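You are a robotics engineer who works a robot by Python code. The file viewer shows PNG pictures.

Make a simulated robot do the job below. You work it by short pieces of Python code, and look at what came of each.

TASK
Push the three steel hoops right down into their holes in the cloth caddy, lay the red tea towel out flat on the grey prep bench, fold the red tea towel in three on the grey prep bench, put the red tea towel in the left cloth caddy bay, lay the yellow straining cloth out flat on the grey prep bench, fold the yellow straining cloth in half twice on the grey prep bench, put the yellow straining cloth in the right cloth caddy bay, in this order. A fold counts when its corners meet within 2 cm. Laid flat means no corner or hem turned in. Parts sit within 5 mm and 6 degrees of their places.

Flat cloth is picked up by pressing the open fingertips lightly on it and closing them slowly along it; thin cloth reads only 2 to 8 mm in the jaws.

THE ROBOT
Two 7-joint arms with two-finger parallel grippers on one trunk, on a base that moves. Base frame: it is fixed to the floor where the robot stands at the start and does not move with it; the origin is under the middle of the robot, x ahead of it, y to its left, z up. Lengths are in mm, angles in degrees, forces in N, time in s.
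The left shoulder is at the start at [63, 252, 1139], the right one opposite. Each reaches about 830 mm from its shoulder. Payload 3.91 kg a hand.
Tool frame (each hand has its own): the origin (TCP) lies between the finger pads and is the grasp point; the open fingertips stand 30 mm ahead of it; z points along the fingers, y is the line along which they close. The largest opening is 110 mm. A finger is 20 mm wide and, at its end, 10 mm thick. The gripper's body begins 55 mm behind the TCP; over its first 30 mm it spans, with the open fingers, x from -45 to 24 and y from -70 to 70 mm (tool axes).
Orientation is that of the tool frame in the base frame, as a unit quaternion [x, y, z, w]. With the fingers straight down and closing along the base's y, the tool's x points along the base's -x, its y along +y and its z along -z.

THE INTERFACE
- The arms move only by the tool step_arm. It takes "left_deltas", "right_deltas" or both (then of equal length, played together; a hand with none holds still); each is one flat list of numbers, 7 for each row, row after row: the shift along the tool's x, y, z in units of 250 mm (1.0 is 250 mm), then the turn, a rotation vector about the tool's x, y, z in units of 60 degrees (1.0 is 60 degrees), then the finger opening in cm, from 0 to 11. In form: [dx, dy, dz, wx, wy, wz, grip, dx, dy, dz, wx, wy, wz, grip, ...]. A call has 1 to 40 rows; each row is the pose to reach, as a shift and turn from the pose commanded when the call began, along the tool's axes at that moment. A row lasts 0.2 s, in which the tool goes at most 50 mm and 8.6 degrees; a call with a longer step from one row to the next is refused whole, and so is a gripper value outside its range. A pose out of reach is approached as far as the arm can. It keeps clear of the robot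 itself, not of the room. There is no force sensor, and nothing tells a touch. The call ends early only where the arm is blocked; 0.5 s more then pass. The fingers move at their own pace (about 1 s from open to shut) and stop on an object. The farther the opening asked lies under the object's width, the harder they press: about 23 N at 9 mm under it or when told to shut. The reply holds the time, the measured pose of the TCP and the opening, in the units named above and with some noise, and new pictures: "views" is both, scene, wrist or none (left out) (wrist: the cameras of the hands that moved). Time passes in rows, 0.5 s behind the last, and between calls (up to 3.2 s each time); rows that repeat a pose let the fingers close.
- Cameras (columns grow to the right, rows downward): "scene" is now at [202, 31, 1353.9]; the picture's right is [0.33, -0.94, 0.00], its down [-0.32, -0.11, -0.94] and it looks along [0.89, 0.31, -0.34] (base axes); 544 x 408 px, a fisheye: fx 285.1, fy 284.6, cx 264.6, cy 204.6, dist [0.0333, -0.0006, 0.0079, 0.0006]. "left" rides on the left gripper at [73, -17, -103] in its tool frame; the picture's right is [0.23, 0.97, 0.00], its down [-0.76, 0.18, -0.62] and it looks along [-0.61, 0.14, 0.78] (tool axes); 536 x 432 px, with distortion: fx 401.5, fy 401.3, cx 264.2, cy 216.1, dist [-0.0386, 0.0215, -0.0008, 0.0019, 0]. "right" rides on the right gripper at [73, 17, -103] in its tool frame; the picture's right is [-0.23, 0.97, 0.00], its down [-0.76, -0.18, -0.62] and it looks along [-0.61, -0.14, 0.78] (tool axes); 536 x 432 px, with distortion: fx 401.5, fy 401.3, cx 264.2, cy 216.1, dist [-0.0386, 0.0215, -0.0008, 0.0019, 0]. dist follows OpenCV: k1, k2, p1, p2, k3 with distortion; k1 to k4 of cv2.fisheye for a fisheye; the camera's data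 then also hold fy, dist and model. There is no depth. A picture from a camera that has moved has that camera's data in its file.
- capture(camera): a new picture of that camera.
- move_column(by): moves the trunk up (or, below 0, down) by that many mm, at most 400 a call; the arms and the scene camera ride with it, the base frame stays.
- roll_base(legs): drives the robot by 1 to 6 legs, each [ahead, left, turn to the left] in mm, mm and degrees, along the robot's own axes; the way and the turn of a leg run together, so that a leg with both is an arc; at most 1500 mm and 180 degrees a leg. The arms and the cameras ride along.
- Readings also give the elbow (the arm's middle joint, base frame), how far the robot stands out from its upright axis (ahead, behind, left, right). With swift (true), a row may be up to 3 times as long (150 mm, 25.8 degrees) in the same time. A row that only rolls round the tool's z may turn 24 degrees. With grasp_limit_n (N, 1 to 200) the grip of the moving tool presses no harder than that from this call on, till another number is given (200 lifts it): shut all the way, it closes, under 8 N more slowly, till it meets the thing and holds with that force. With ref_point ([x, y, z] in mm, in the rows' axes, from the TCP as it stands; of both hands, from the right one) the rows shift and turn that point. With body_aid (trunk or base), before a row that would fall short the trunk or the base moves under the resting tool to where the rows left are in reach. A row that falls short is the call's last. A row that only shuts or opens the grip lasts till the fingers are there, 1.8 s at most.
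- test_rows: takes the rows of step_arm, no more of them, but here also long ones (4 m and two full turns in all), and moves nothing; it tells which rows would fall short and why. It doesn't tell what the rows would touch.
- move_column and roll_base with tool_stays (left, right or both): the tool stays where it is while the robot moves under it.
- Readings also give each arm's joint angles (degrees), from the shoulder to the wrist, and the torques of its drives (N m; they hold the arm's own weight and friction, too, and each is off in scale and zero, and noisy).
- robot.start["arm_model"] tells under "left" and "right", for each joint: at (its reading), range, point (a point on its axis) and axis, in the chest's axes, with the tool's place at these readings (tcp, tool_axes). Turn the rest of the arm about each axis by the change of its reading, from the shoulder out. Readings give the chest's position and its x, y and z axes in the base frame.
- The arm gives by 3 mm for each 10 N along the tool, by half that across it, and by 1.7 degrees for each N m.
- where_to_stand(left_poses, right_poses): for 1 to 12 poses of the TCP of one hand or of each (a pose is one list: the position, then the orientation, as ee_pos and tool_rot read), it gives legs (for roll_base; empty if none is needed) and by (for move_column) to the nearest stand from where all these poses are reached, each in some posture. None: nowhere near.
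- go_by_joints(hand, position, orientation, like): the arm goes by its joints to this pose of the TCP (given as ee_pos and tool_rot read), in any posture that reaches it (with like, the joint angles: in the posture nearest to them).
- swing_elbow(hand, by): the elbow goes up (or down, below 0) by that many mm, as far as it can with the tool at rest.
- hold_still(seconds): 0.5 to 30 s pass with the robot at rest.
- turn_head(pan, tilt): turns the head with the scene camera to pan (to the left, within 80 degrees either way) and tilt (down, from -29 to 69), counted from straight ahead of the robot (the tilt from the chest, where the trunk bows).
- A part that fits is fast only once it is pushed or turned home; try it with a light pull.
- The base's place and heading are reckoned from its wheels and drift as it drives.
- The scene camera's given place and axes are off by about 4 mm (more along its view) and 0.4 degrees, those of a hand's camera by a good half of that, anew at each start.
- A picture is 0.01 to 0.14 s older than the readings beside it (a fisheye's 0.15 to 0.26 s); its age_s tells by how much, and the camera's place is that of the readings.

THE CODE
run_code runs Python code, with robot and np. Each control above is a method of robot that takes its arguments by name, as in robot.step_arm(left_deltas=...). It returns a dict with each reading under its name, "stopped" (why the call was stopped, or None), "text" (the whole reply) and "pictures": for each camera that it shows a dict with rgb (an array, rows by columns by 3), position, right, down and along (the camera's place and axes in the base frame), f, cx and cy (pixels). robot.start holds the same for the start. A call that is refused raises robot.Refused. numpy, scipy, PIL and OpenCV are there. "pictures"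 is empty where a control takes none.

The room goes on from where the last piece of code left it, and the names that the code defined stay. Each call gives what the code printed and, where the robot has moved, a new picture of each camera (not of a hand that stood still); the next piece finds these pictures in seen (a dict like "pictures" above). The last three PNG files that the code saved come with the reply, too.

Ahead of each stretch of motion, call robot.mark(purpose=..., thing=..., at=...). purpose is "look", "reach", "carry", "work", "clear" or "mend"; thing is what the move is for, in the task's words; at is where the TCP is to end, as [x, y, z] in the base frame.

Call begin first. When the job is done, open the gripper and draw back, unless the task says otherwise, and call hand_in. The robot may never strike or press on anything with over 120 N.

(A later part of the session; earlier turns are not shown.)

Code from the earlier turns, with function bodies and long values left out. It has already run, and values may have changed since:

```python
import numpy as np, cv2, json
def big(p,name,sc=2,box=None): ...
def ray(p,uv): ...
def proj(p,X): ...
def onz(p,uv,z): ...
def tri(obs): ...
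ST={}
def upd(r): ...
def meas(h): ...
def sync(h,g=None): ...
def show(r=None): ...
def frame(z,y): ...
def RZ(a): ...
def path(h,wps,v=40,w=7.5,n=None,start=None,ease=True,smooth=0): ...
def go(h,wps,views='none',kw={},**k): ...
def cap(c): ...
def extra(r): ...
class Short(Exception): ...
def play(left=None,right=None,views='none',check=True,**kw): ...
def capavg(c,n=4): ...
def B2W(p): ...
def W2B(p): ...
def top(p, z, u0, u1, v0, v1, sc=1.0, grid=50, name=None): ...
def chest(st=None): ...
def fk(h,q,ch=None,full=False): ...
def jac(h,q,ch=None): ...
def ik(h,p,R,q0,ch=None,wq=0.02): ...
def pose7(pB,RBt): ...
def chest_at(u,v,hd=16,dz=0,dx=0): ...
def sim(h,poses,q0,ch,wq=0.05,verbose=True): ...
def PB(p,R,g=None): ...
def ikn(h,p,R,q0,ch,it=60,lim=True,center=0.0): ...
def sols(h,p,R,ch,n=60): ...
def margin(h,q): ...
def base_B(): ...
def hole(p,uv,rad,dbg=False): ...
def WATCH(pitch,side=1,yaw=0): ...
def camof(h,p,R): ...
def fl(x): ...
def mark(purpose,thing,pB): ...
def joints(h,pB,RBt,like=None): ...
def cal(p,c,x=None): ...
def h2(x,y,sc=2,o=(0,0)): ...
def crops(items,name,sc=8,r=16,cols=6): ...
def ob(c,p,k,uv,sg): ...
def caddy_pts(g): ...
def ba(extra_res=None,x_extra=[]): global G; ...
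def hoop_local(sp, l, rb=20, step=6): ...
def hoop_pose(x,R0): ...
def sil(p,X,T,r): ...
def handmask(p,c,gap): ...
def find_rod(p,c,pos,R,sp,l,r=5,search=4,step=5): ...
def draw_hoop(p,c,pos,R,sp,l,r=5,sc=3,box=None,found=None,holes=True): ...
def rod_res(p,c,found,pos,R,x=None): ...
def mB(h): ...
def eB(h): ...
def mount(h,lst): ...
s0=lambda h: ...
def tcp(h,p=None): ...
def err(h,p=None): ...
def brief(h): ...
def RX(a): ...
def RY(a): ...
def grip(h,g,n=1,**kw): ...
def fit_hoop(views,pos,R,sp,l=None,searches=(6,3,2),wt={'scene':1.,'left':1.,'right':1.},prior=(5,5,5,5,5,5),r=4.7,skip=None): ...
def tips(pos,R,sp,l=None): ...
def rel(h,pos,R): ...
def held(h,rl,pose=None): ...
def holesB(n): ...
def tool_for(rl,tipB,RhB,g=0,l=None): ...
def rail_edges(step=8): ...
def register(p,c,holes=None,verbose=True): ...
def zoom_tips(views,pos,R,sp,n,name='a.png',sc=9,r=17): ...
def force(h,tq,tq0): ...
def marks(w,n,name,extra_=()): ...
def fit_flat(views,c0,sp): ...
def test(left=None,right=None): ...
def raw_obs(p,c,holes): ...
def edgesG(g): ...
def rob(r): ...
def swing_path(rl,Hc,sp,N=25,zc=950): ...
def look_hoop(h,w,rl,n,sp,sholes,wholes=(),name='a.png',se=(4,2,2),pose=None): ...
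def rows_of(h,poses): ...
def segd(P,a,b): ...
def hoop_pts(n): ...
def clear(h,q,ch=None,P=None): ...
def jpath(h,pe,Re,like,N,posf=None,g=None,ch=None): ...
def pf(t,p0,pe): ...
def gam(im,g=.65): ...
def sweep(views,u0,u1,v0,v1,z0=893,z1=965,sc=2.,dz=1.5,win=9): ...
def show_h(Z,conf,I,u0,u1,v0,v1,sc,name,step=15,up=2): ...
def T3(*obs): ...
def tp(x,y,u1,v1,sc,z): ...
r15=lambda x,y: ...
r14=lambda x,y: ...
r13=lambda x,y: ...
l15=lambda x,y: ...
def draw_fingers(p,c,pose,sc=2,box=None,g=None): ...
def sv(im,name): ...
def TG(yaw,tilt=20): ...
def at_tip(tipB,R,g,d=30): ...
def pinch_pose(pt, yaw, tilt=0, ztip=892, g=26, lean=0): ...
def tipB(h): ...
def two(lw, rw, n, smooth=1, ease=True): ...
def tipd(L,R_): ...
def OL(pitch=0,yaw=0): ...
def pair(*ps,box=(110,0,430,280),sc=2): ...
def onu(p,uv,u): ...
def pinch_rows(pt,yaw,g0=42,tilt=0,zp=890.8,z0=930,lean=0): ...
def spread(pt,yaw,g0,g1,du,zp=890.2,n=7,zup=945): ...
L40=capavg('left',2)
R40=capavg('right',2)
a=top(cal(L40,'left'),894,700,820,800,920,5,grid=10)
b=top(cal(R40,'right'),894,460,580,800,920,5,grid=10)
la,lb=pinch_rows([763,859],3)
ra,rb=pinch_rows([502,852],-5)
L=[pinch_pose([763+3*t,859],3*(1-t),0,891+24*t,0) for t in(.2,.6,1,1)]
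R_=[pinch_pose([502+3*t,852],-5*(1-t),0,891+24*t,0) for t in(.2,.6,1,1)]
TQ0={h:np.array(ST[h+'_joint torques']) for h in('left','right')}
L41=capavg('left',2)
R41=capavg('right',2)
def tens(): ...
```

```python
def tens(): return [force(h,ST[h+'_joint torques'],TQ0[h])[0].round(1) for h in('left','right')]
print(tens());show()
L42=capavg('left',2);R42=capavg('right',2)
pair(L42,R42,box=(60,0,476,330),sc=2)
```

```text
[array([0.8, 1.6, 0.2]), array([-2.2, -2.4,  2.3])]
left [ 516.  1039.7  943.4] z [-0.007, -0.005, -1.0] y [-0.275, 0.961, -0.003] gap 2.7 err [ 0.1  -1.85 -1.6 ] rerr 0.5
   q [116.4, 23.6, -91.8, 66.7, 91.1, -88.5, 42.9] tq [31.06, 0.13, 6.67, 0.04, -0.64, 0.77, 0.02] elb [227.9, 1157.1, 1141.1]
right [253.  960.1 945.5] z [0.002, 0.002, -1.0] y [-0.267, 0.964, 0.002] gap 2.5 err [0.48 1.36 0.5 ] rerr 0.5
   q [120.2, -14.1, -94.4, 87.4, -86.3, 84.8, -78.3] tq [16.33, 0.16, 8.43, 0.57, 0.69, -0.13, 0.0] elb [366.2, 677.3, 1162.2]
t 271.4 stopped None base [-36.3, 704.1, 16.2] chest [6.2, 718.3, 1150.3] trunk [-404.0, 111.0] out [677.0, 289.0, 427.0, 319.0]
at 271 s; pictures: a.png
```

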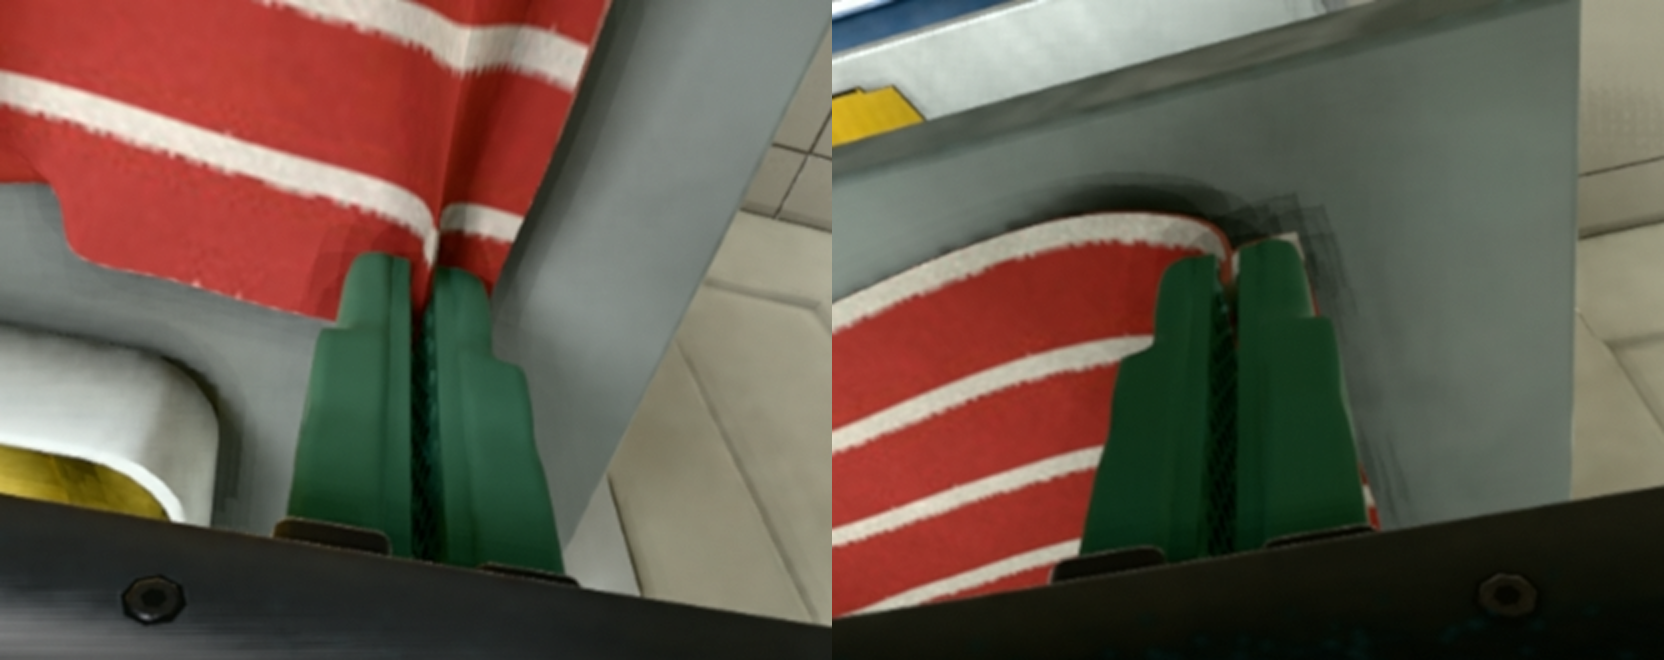

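```python
def wt(h): return np.round(np.hypot(*(np.array(ST[h+'_joint torques'])-TQ0[h])[4:6])/0.215,1)
for ul,ur in[(791,506),(797,504)]:
    r=play(path('left',[pinch_pose([ul,859],0,0,915,0)],n=2,ease=False),path('right',[pinch_pose([ur,852],0,0,915,0)],n=2,ease=False))
    print(ul-ur,tens(),wt('left'),wt('right'),ST['left_finger_gap'],ST['right_finger_gap'],W2B(meas('left')[0]),W2B(meas('right')[0]))
    if max(wt('left'),wt('right'))>12: break
L43=capavg('left',2);R43=capavg('right',2)
pair(L43,R43,box=(60,0,476,330),sc=2)
```

```text
285 [array([6.2, 0.7, 0.3]), array([-5.4, -0.9,  2.3])] 9.5 7.2 2.7 2.5 [788.88 858.1  943.2 ] [509.6  854.23 945.6 ]
293 [array([11.3,  2. ,  1. ]), array([-13. ,   1.4,   1.1])] 19.4 15.0 2.7 2.5 [795.23 857.73 941.8 ] [510.28 852.26 944.1 ]
at 273 s; pictures: scene, left, a.png
```

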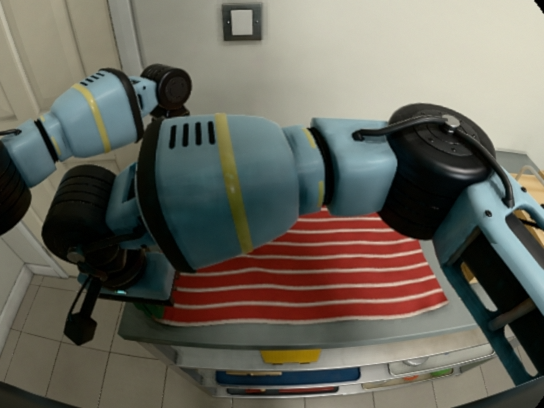

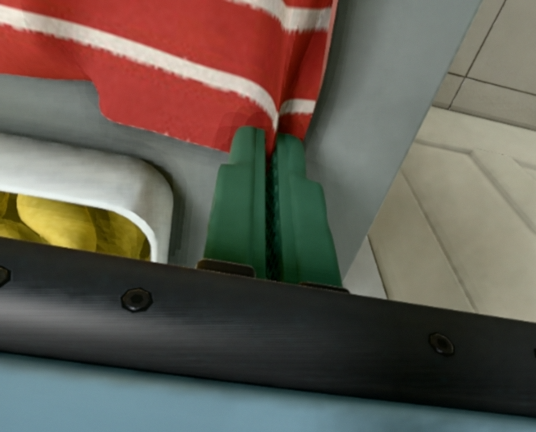

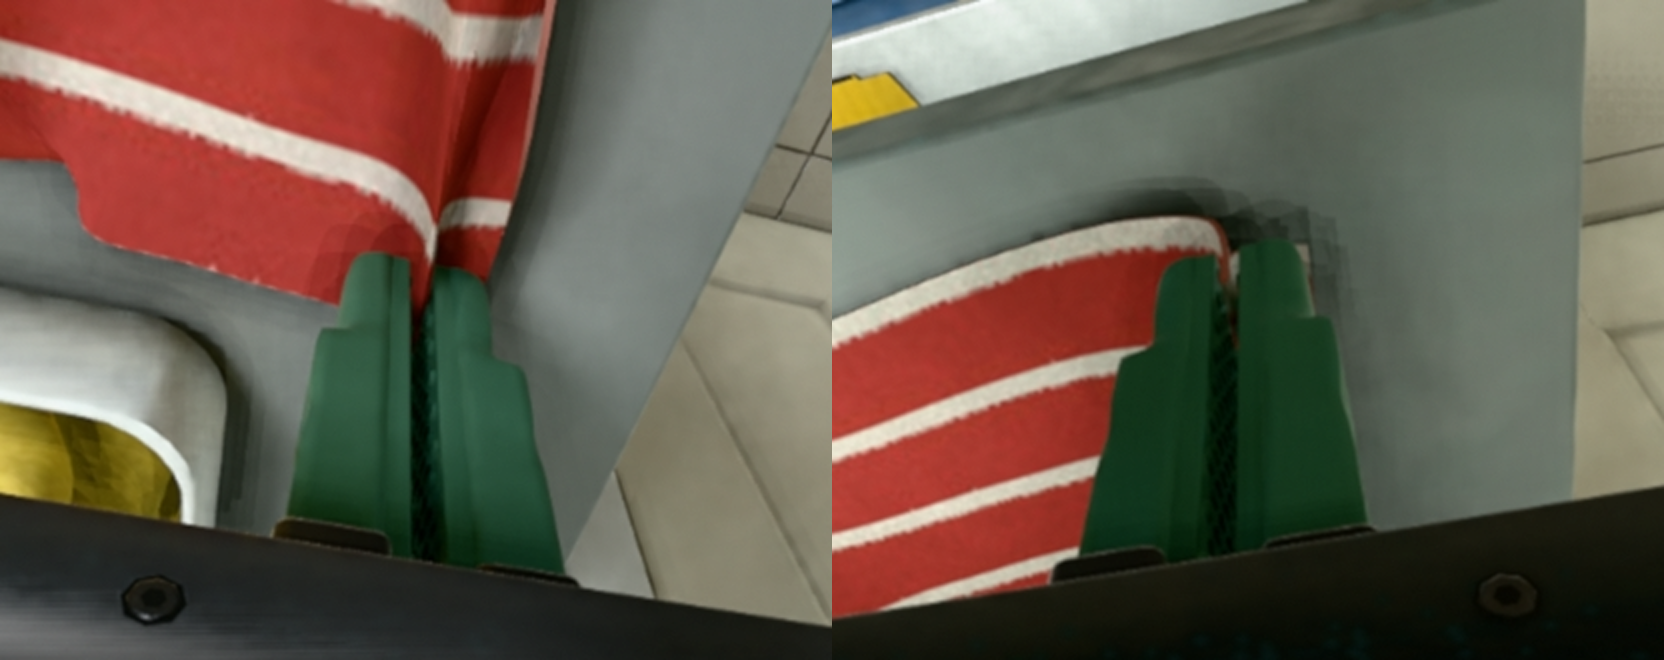

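```python
mark('work','red tea towel',[495,845,985])
def fp(u,v,z,pitch=0,tilt=0,g=0,yaw=0): return at_tip([u,v,z],RX(tilt)*OL(pitch,yaw),g)
L,R_=two([fp(785,858,920,3),fp(784,850,960,25)],[fp(508,852,920,3),fp(510,845,960,25)],[1,4])
r=play(L,R_)
print(tens(),ST['left_finger_gap'],ST['right_finger_gap'])
A44=capavg('scene',3);L44=capavg('left',2);R44=capavg('right',3)
big(gam(R44['rgb'],.75),'a.png',3,(100,0,536,300))
```

```text
Traceback (most recent call last):
  File "code113", line 4, in <module>
    r=play(L,R_)
  File "code5", line 12, in play
    if 'fall short' in t: raise Short(t)
                          ^^^^^^^^^^^^^^
Short: right hand would fall short: row 7 (row 7: the arm would meet the robot's body; short by 4.0 mm and 0.0 degrees; the last pose is in reach with the trunk moved by 50.0 mm; with body_aid the robot looks for a place from which the rows are in reach)
at 273 s; pictures: scene
```

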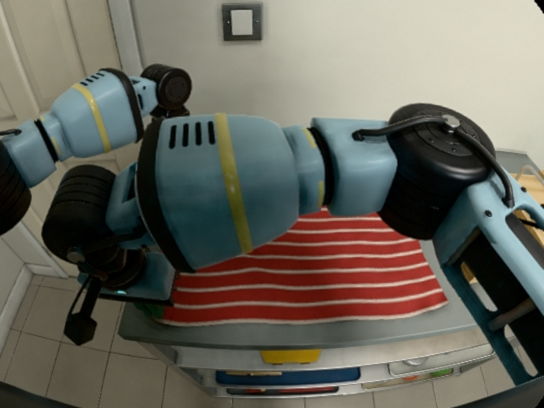

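```python
L,R_=two([fp(785,857,922,2),fp(785,825,975,22)],[fp(509,850,922,2),fp(511,820,975,22)],[1,4])
print(test(L,R_))
r=play(L,R_)
print(tens(),ST['left_finger_gap'],ST['right_finger_gap'])
A44=capavg('scene',3);L44=capavg('left',2);R44=capavg('right',3)
big(gam(R44['rgb'],.75),'a.png',3,(100,0,536,300))
```

```text
every row is in reach
[array([ 9.1, -1.6, -1.7]), array([ 4. , -0.5, -0.4])] 2.7 2.5
at 275 s; pictures: scene, right, left, a.png
```

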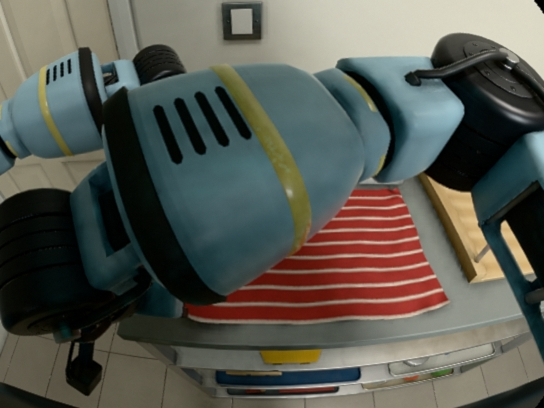

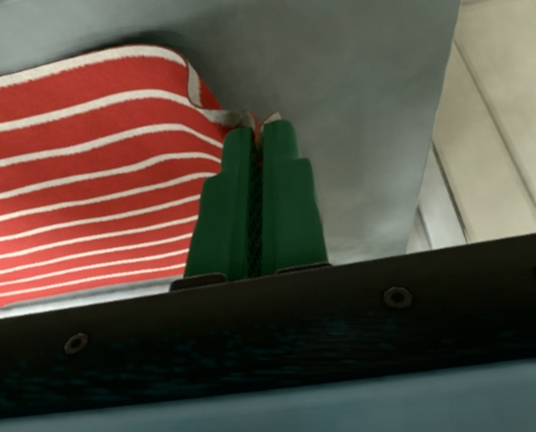

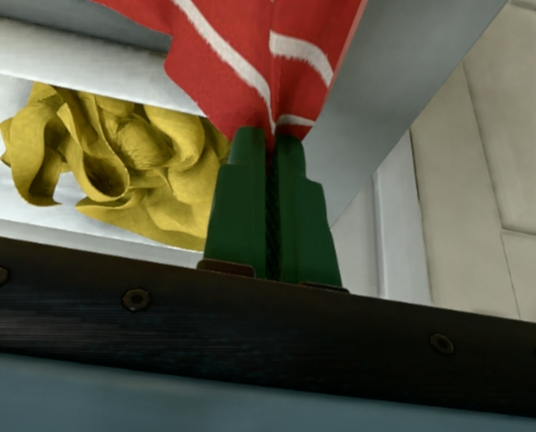

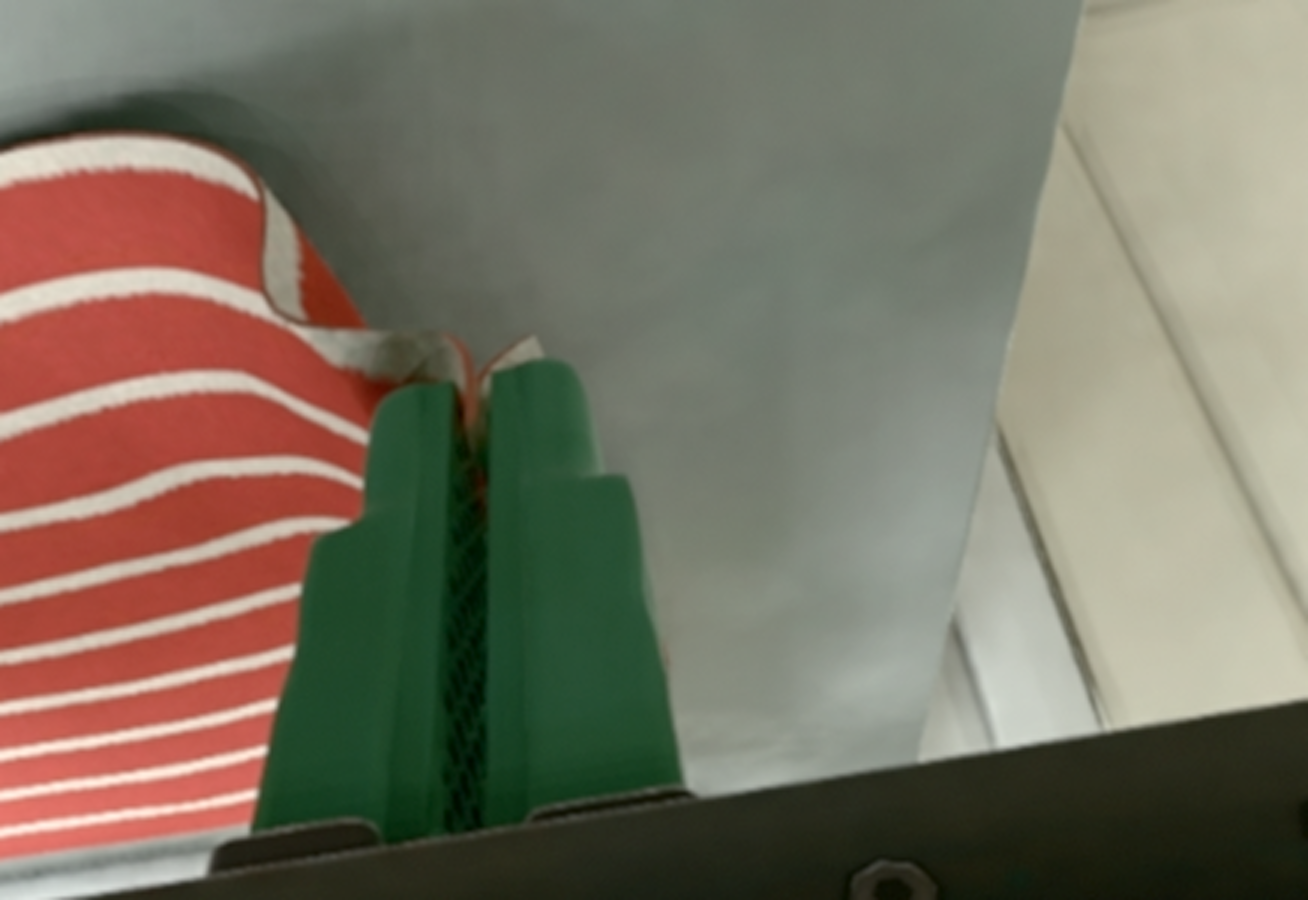

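```python
A=capavg('scene',6)
top(cal(A,'scene'),894,470,850,330,700,2.5,grid=25,name='a.png')
```

```text
at 275 s; pictures: a.png
```

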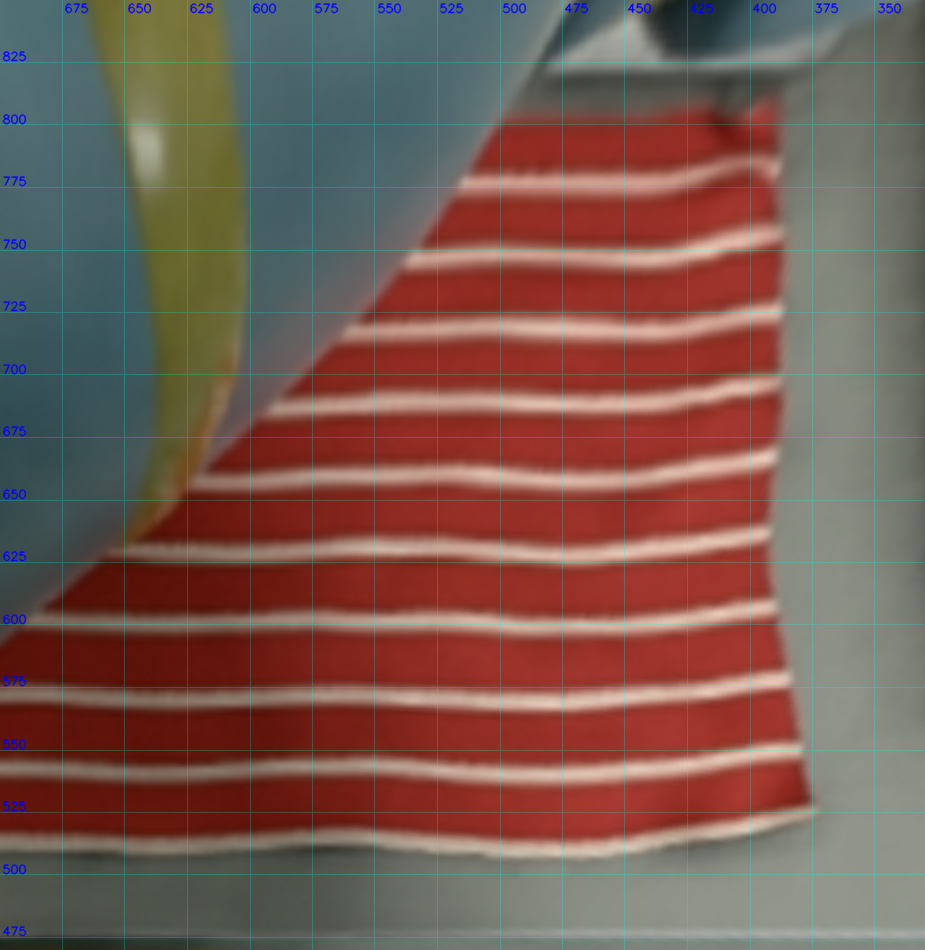

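```python
mark('work','red tea towel',[509,598,940])
Lw=[fp(788,775,995,22),fp(791,712,988,22),fp(793,655,958,22),fp(793,611,913,22)]
Rw=[fp(515,768,995,22),fp(518,703,988,20),fp(520,644,958,18),fp(520,598,913,16)]
L,R_=two(Lw,Rw,[3,3,3,4],smooth=2)
print(test(L,R_),tipd(L,R_))
r=play(L,R_)
print(ST['left_finger_gap'],ST['right_finger_gap'])
A45=capavg('scene',4);L45=capavg('left',2);R45=capavg('right',2)
top(cal(A45,'scene'),894,470,850,330,850,1.9,grid=25,name='a.png')
pair(L45,R45,box=(0,0,536,330),sc=1.6)
top(cal(A45,'scene'),894,470,850,330,850,1.9,grid=25,name='b.png')
```

```text
every row is in reach [274. 274. 273. 273. 273. 273. 273. 273. 273. 273. 273. 273. 273. 273. 273.]
2.7 2.5
at 279 s; pictures: scene, right, left, a.png, b.png
```

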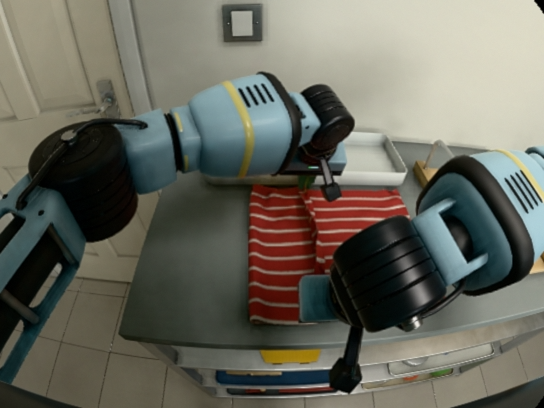

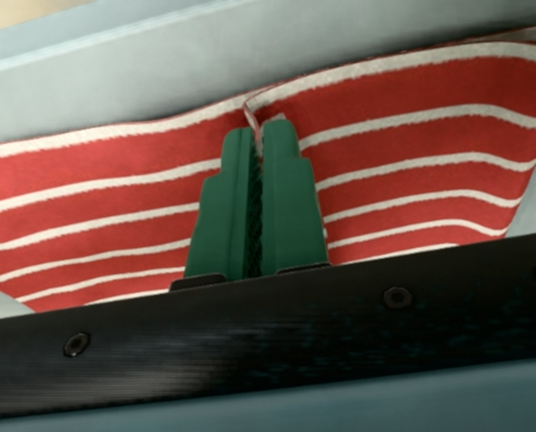

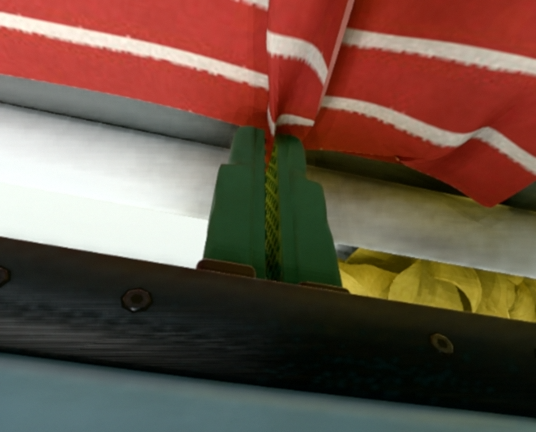

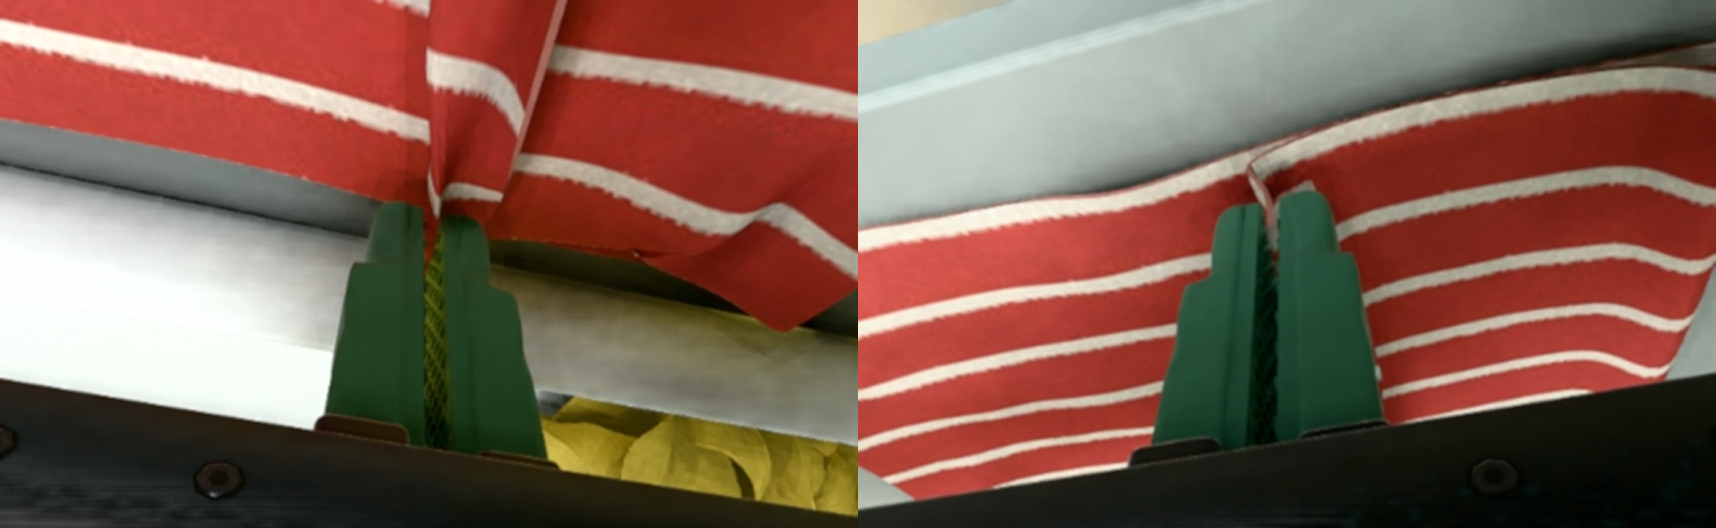

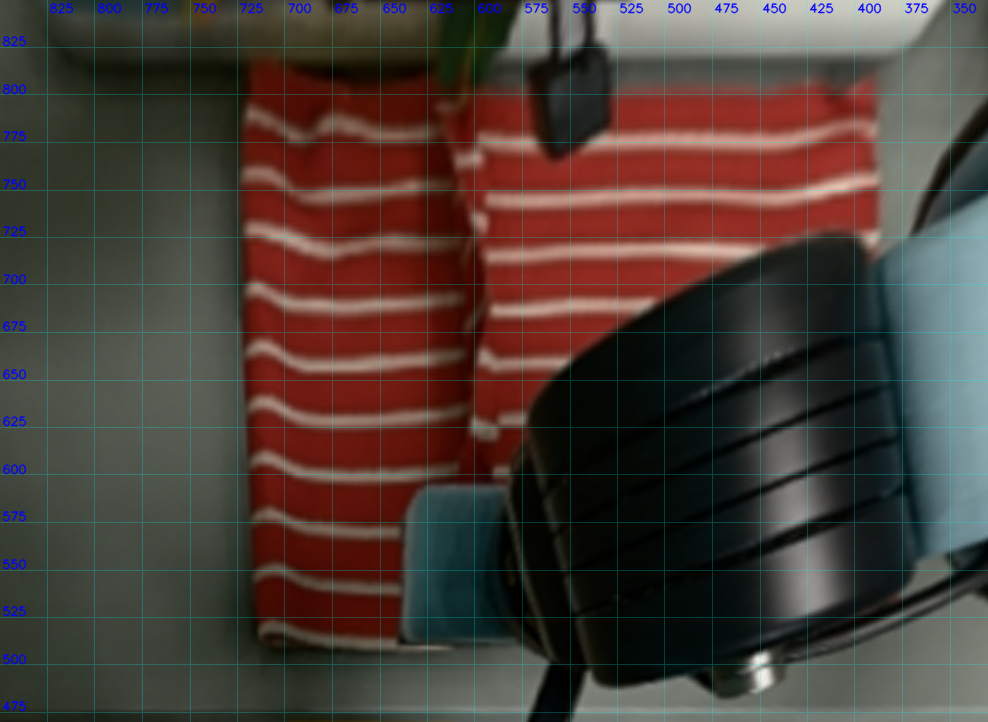

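```python
mark('clear','red tea towel',[509,560,940])
ts=[.15,.35,.6,.85,1,1]
L=[fp(793,611-38*t,913,22,g=2+76*t) for t in ts];R_=[fp(520,599-38*t,913,16,g=2+76*t) for t in ts]
r=play(L,R_)
A46=capavg('scene',4);L46=capavg('left',2);R46=capavg('right',2)
pair(L46,R46,box=(0,0,536,330),sc=1.6)
top(cal(A46,'scene'),894,470,850,330,850,1.9,grid=25,name='b.png')
```

```text
at 280 s; pictures: scene, right, left, a.png, b.png
```

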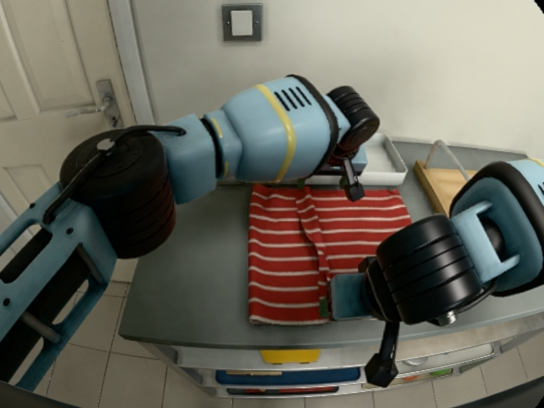

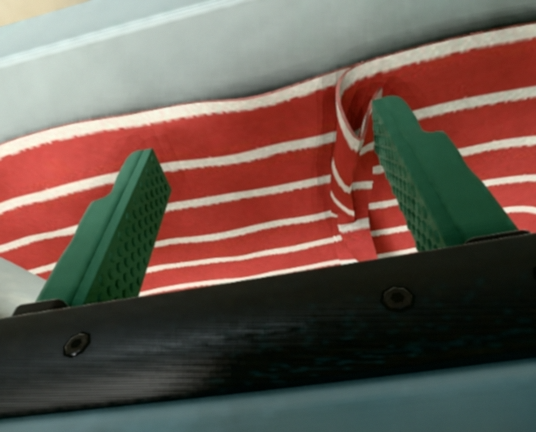

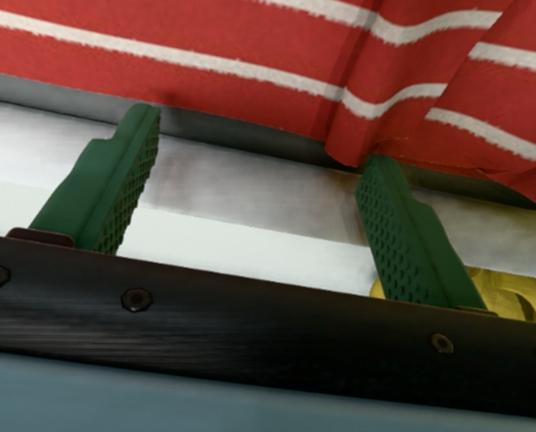

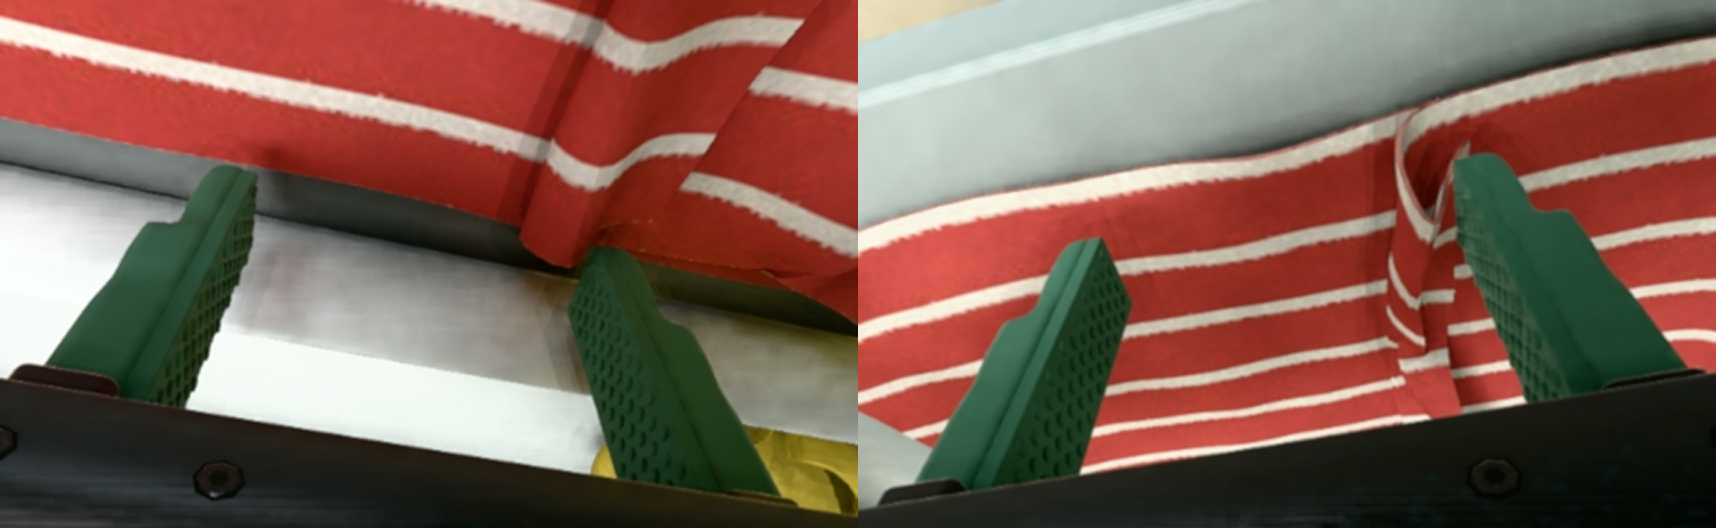

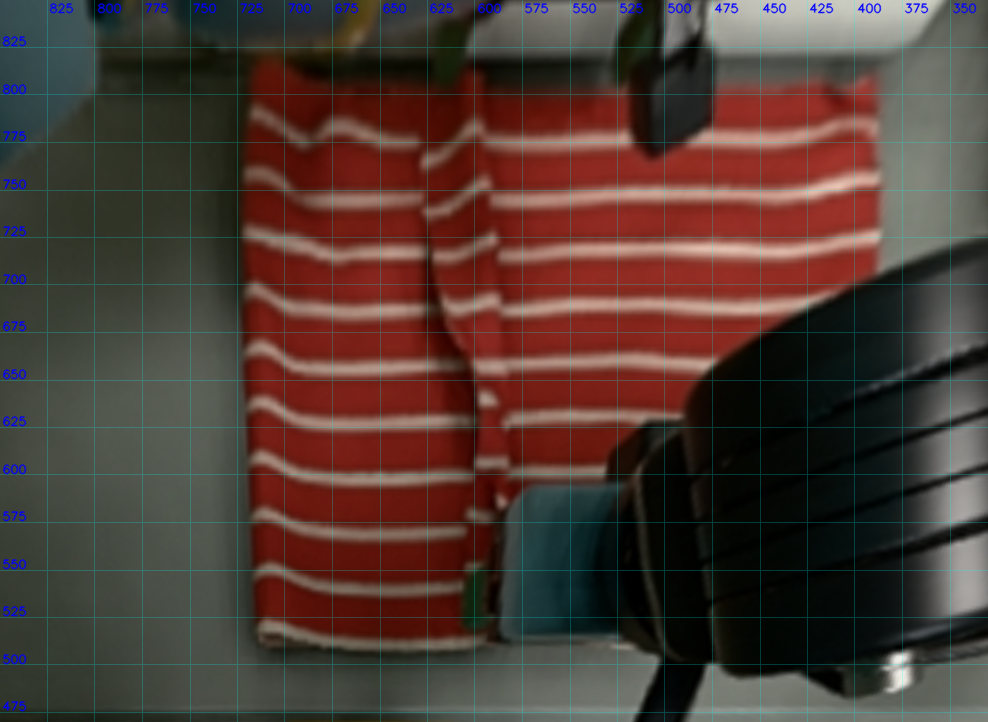

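```python
a=top(cal(L46,'left'),899,720,830,560,670,6,grid=10);b=top(cal(R46,'right'),899,490,600,550,660,6,grid=10)
sv(np.hstack([gam(a,.8),b]),'b.png')
big(gam(L46['rgb'],.8),'a.png',5,(290,0,536,220))
print(W2B(L46['position']),W2B(R46['position']))
```

```text
[ 677.59  556.69 1008.7 ] [ 415.42  579.13 1021.5 ]
at 280 s; pictures: b.png, a.png
```

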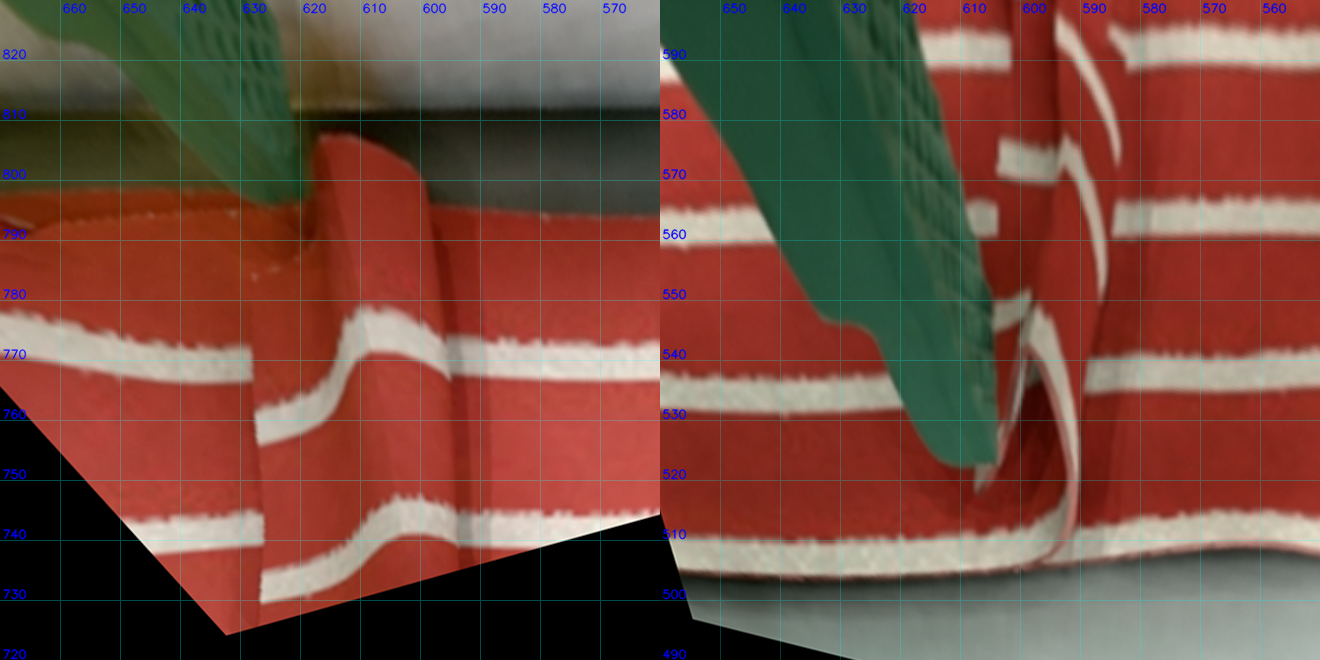

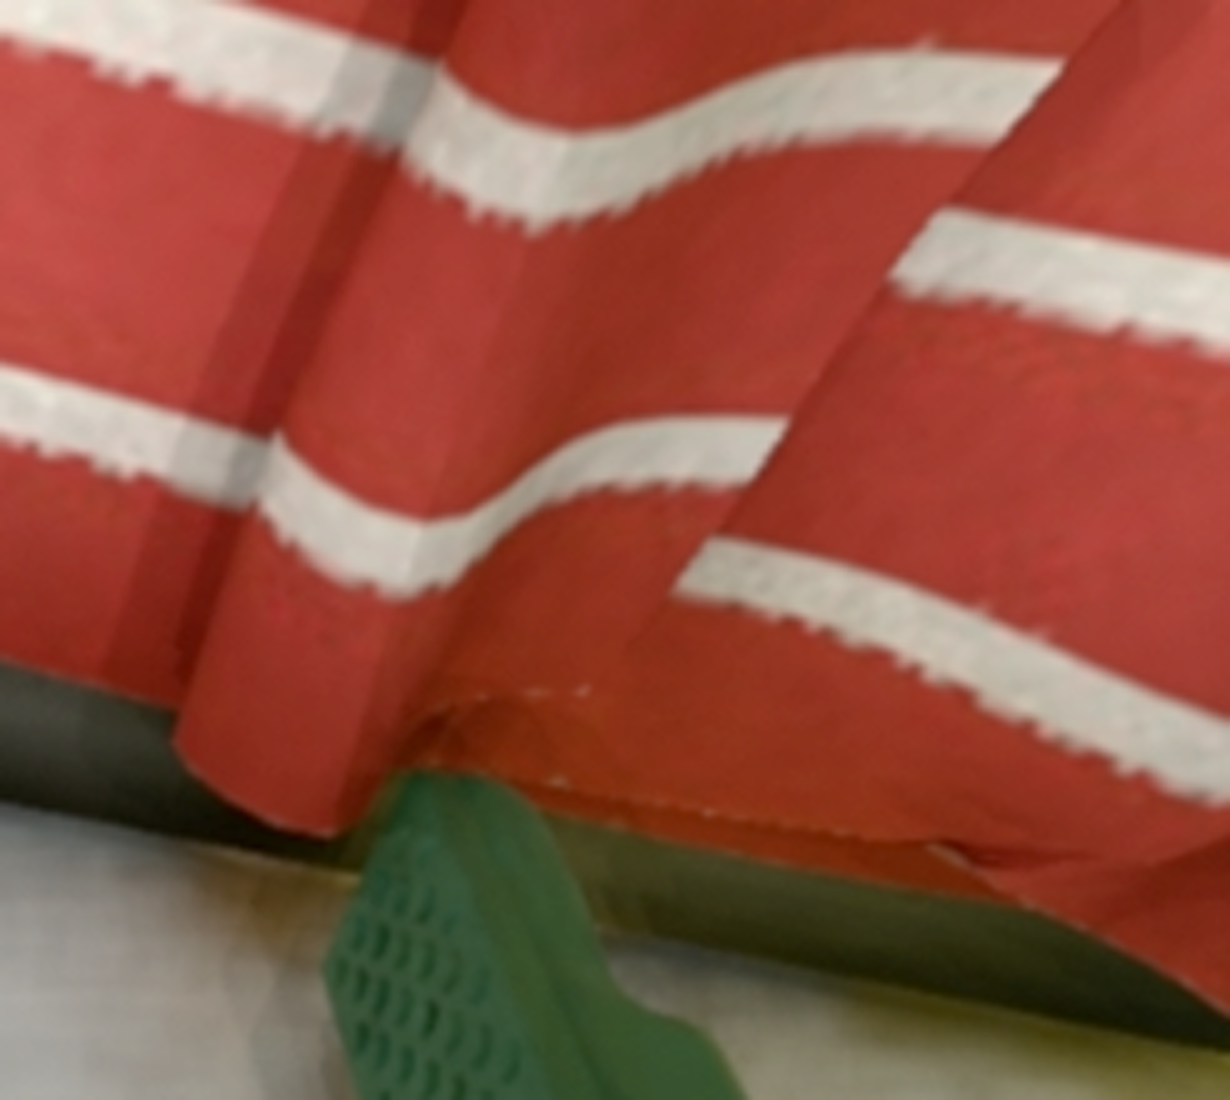

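```python
mark('work','red tea towel',[513,524,932])
def tf(u,vt,z,pitch,g): return fp(u,vt-g/2,z,pitch,g=g)   # vt: inner face of the trailing (+v) finger
L=[tf(784,628,912,22,78),tf(780,637,905,22,78),tf(780,637,900.8,22,78),tf(780,628,900.5,22,78),tf(780,615,900.8,22,76),tf(780,602,902,22,68),tf(781,589,903,22,58),tf(782,576,903.5,22,48),tf(783,563,903.5,22,38),tf(783,550,903.5,22,28),tf(783,545,903.5,22,28)]
R_=[tf(522,608,912,16,78),tf(523,614,905,16,78),tf(523,615,901,16,78),tf(523,611,900.5,16,78),tf(523,601,900.8,16,76),tf(523,589,901.5,16,68),tf(523,576,902,16,58),tf(523,563,902.5,16,48),tf(523,550,902.5,16,38),tf(523,537,902.5,16,28),tf(523,532,902.5,16,28)]
L+=[tf(783,540,915,22,28),tf(778,535,940,22,28)];R_+=[tf(523,527,915,16,28),tf(523,515,940,16,28)]
print(test(L,R_))
r=play(L,R_)
A47=capavg('scene',4);L47=capavg('left',2);R47=capavg('right',2)
pair(L47,R47,box=(0,0,536,330),sc=1.6)
top(cal(A47,'scene'),894,470,850,330,850,1.9,grid=25,name='b.png')
```

```text
left hand would fall short: row 8, 9, 10, 11, 12, 13 (row 8: the arm would meet the robot's body; short by 8.0 mm and 0.0 degrees; no clear posture reaches the last pose from here; it does with the base 100.0 mm ahead and 0.0 to the left; it does with the tool turned by [-7.0, -13.0, -4.0] degrees about the base axes; with body_aid the robot looks for a place from which the rows are in reach)
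right hand would fall short: row 12, 13 (row 12: joint 4 at its end (1 is at the shoulder); short by 13.0 mm and 0.0 degrees; the last pose is in reach with the trunk moved by 50.0 mm; with body_aid the robot looks for a place from which the rows are in reach)
Traceback (most recent call last):
  File "code119", line 7, in <module>
    r=play(L,R_)
  File "code5", line 12, in play
    if 'fall short' in t: raise Short(t)
                          ^^^^^^^^^^^^^^
Short: left hand would fall short: row 8, 9, 10, 11, 12, 13 (row 8: the arm would meet the robot's body; short by 8.0 mm and 0.0 degrees; no clear posture reaches the last pose from here; it does with the base 100.0 mm ahead and 0.0 to the left; it does with the tool turned by [-7.0, -13.0, -4.0] degrees about the base axes; with body_aid the robot looks for a place from which the rows are in reach)
right hand would fall short: row 12, 13 (row 12: joint 4 at its end (1 is at the shoulder); short by 13.0 mm and 0.0 degrees; the last pose is in reach with the trunk moved by 50.0 mm; with body_aid the robot looks for a place from which the rows are in reach)
at 280 s; pictures: scene
```

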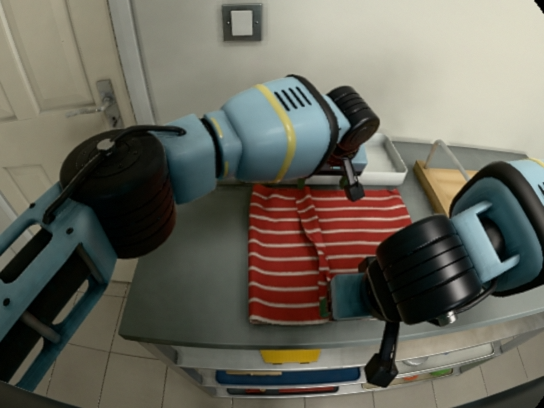

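```python
def tf(u,vt,zlow,pitch,g,tilt=0,side=1):
    # vt: inner face of the pushing finger (side=+1: the +v finger); zlow: height of its lowest corner
    R=RX(tilt)*OL(pitch,0)
    cs=np.array([R.apply([x,side*y,0]) for x in(-10,10) for y in(0,8)])
    c=np.array([u,vt,zlow-cs[:,2].min()])-R.apply([0,side*g/2,0])
    return at_tip(c,R,g)
Ls=[(784,628,909,78,-4),(780,638,902,76,-9),(780,638,897,74,-12),(780,629,896.7,72,-13),(780,616,897,68,-14),(780,603,898,62,-15),(781,590,899,56,-16),(782,577,899.5,50,-17),(783,564,899.5,44,-18),(783,551,899.5,40,-18),(783,545,899.5,40,-18),(783,543,912,40,-18),(778,545,940,40,-18)]
Rs=[(522,608,909,78,13),(523,614,902,76,10),(523,615,898,74,8),(523,611,897.5,72,7),(523,601,897.8,68,6),(523,589,898.5,62,5),(523,576,899,56,4),(523,563,899.5,50,3),(523,550,899.5,44,2),(523,537,899.5,40,2),(523,532,899.5,40,2),(523,528,912,40,2),(523,520,940,40,2)]
L=[tf(u,v,z,22,g,t) for u,v,z,g,t in Ls];R_=[tf(u,v,z,p,g,-4) for u,v,z,g,p in Rs]
print(test(L,R_))
r=play(L,R_)
A47=capavg('scene',4);L47=capavg('left',2);R47=capavg('right',2)
pair(L47,R47,box=(0,0,536,330),sc=1.6)
top(cal(A47,'scene'),894,470,850,330,850,1.9,grid=25,name='b.png')
```

```text
every row is in reach
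at 283 s; pictures: scene, right, left, a.png, b.png
```

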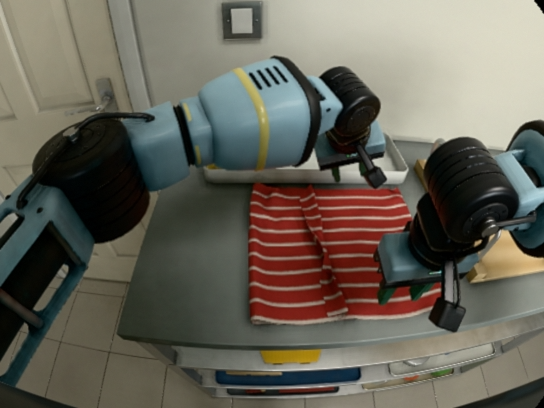

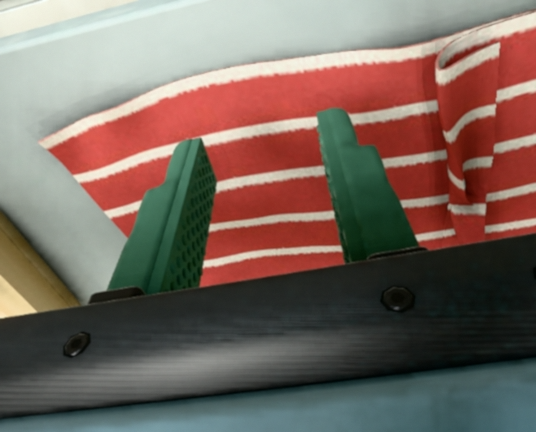

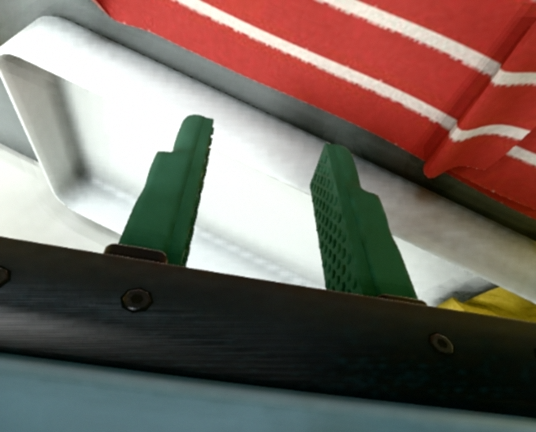

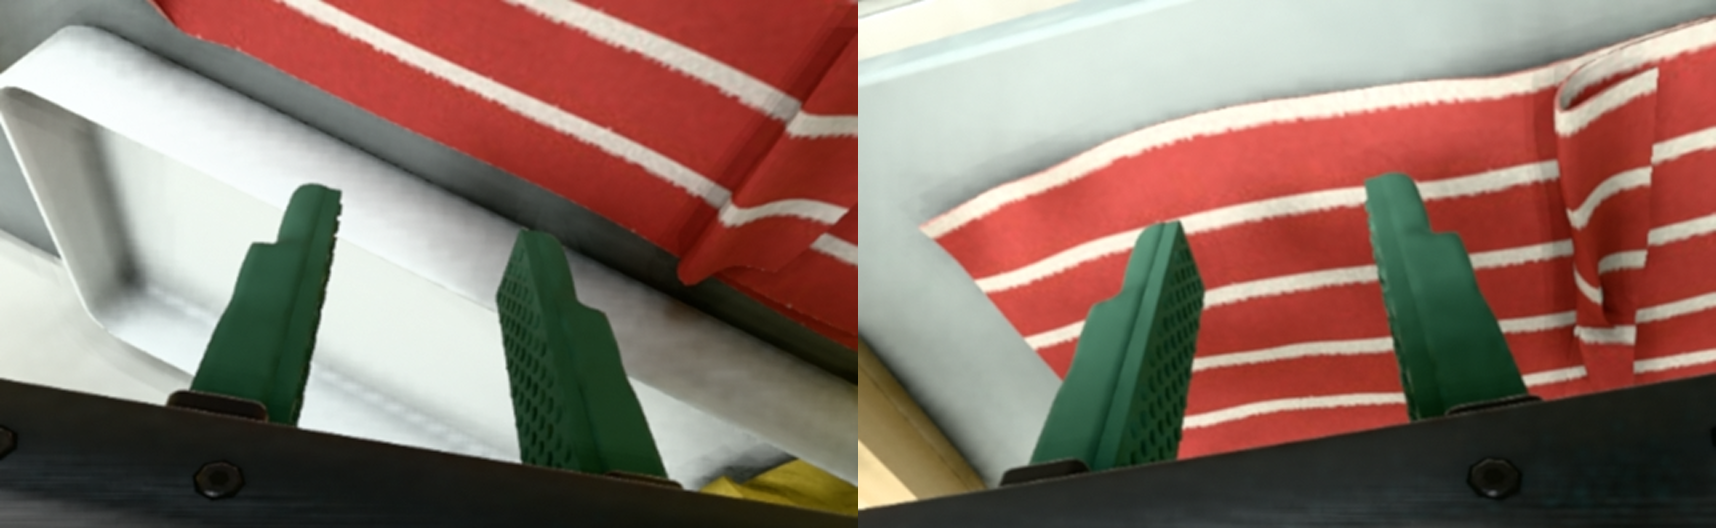

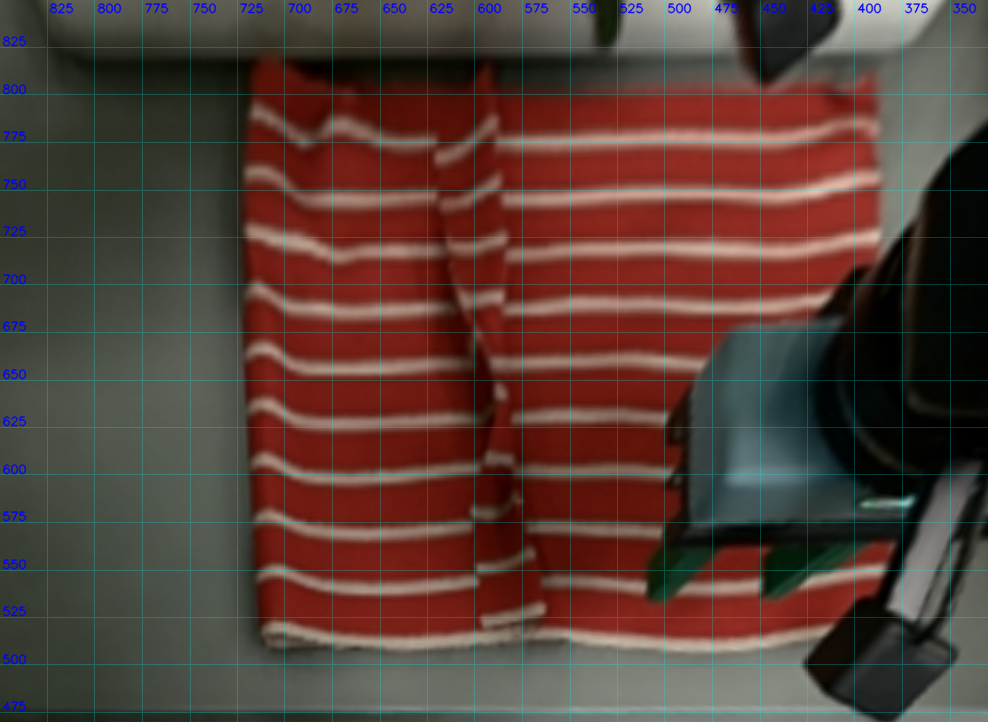

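```python
A=capavg('scene',10)
a=top(cal(A,'scene'),894,495,825,540,650,3.2,grid=10);b=top(cal(R47,'right'),894,495,825,540,650,3.2,grid=10);c=top(cal(L47,'left'),894,495,825,540,650,3.2,grid=10)
sv(np.hstack([gam(a,.7),b,c]),'a.png')
big(gam(R47['rgb'],.8),'b.png',5,(400,10,536,260))
print(W2B(A['position']),W2B(L47['position']),W2B(R47['position']))
```

```text
[ 354.87  688.66 1312.6 ] [ 661.62  539.43 1051.3 ] [ 444.27  528.1  1072.6 ]
at 283 s; pictures: a.png, b.png
```

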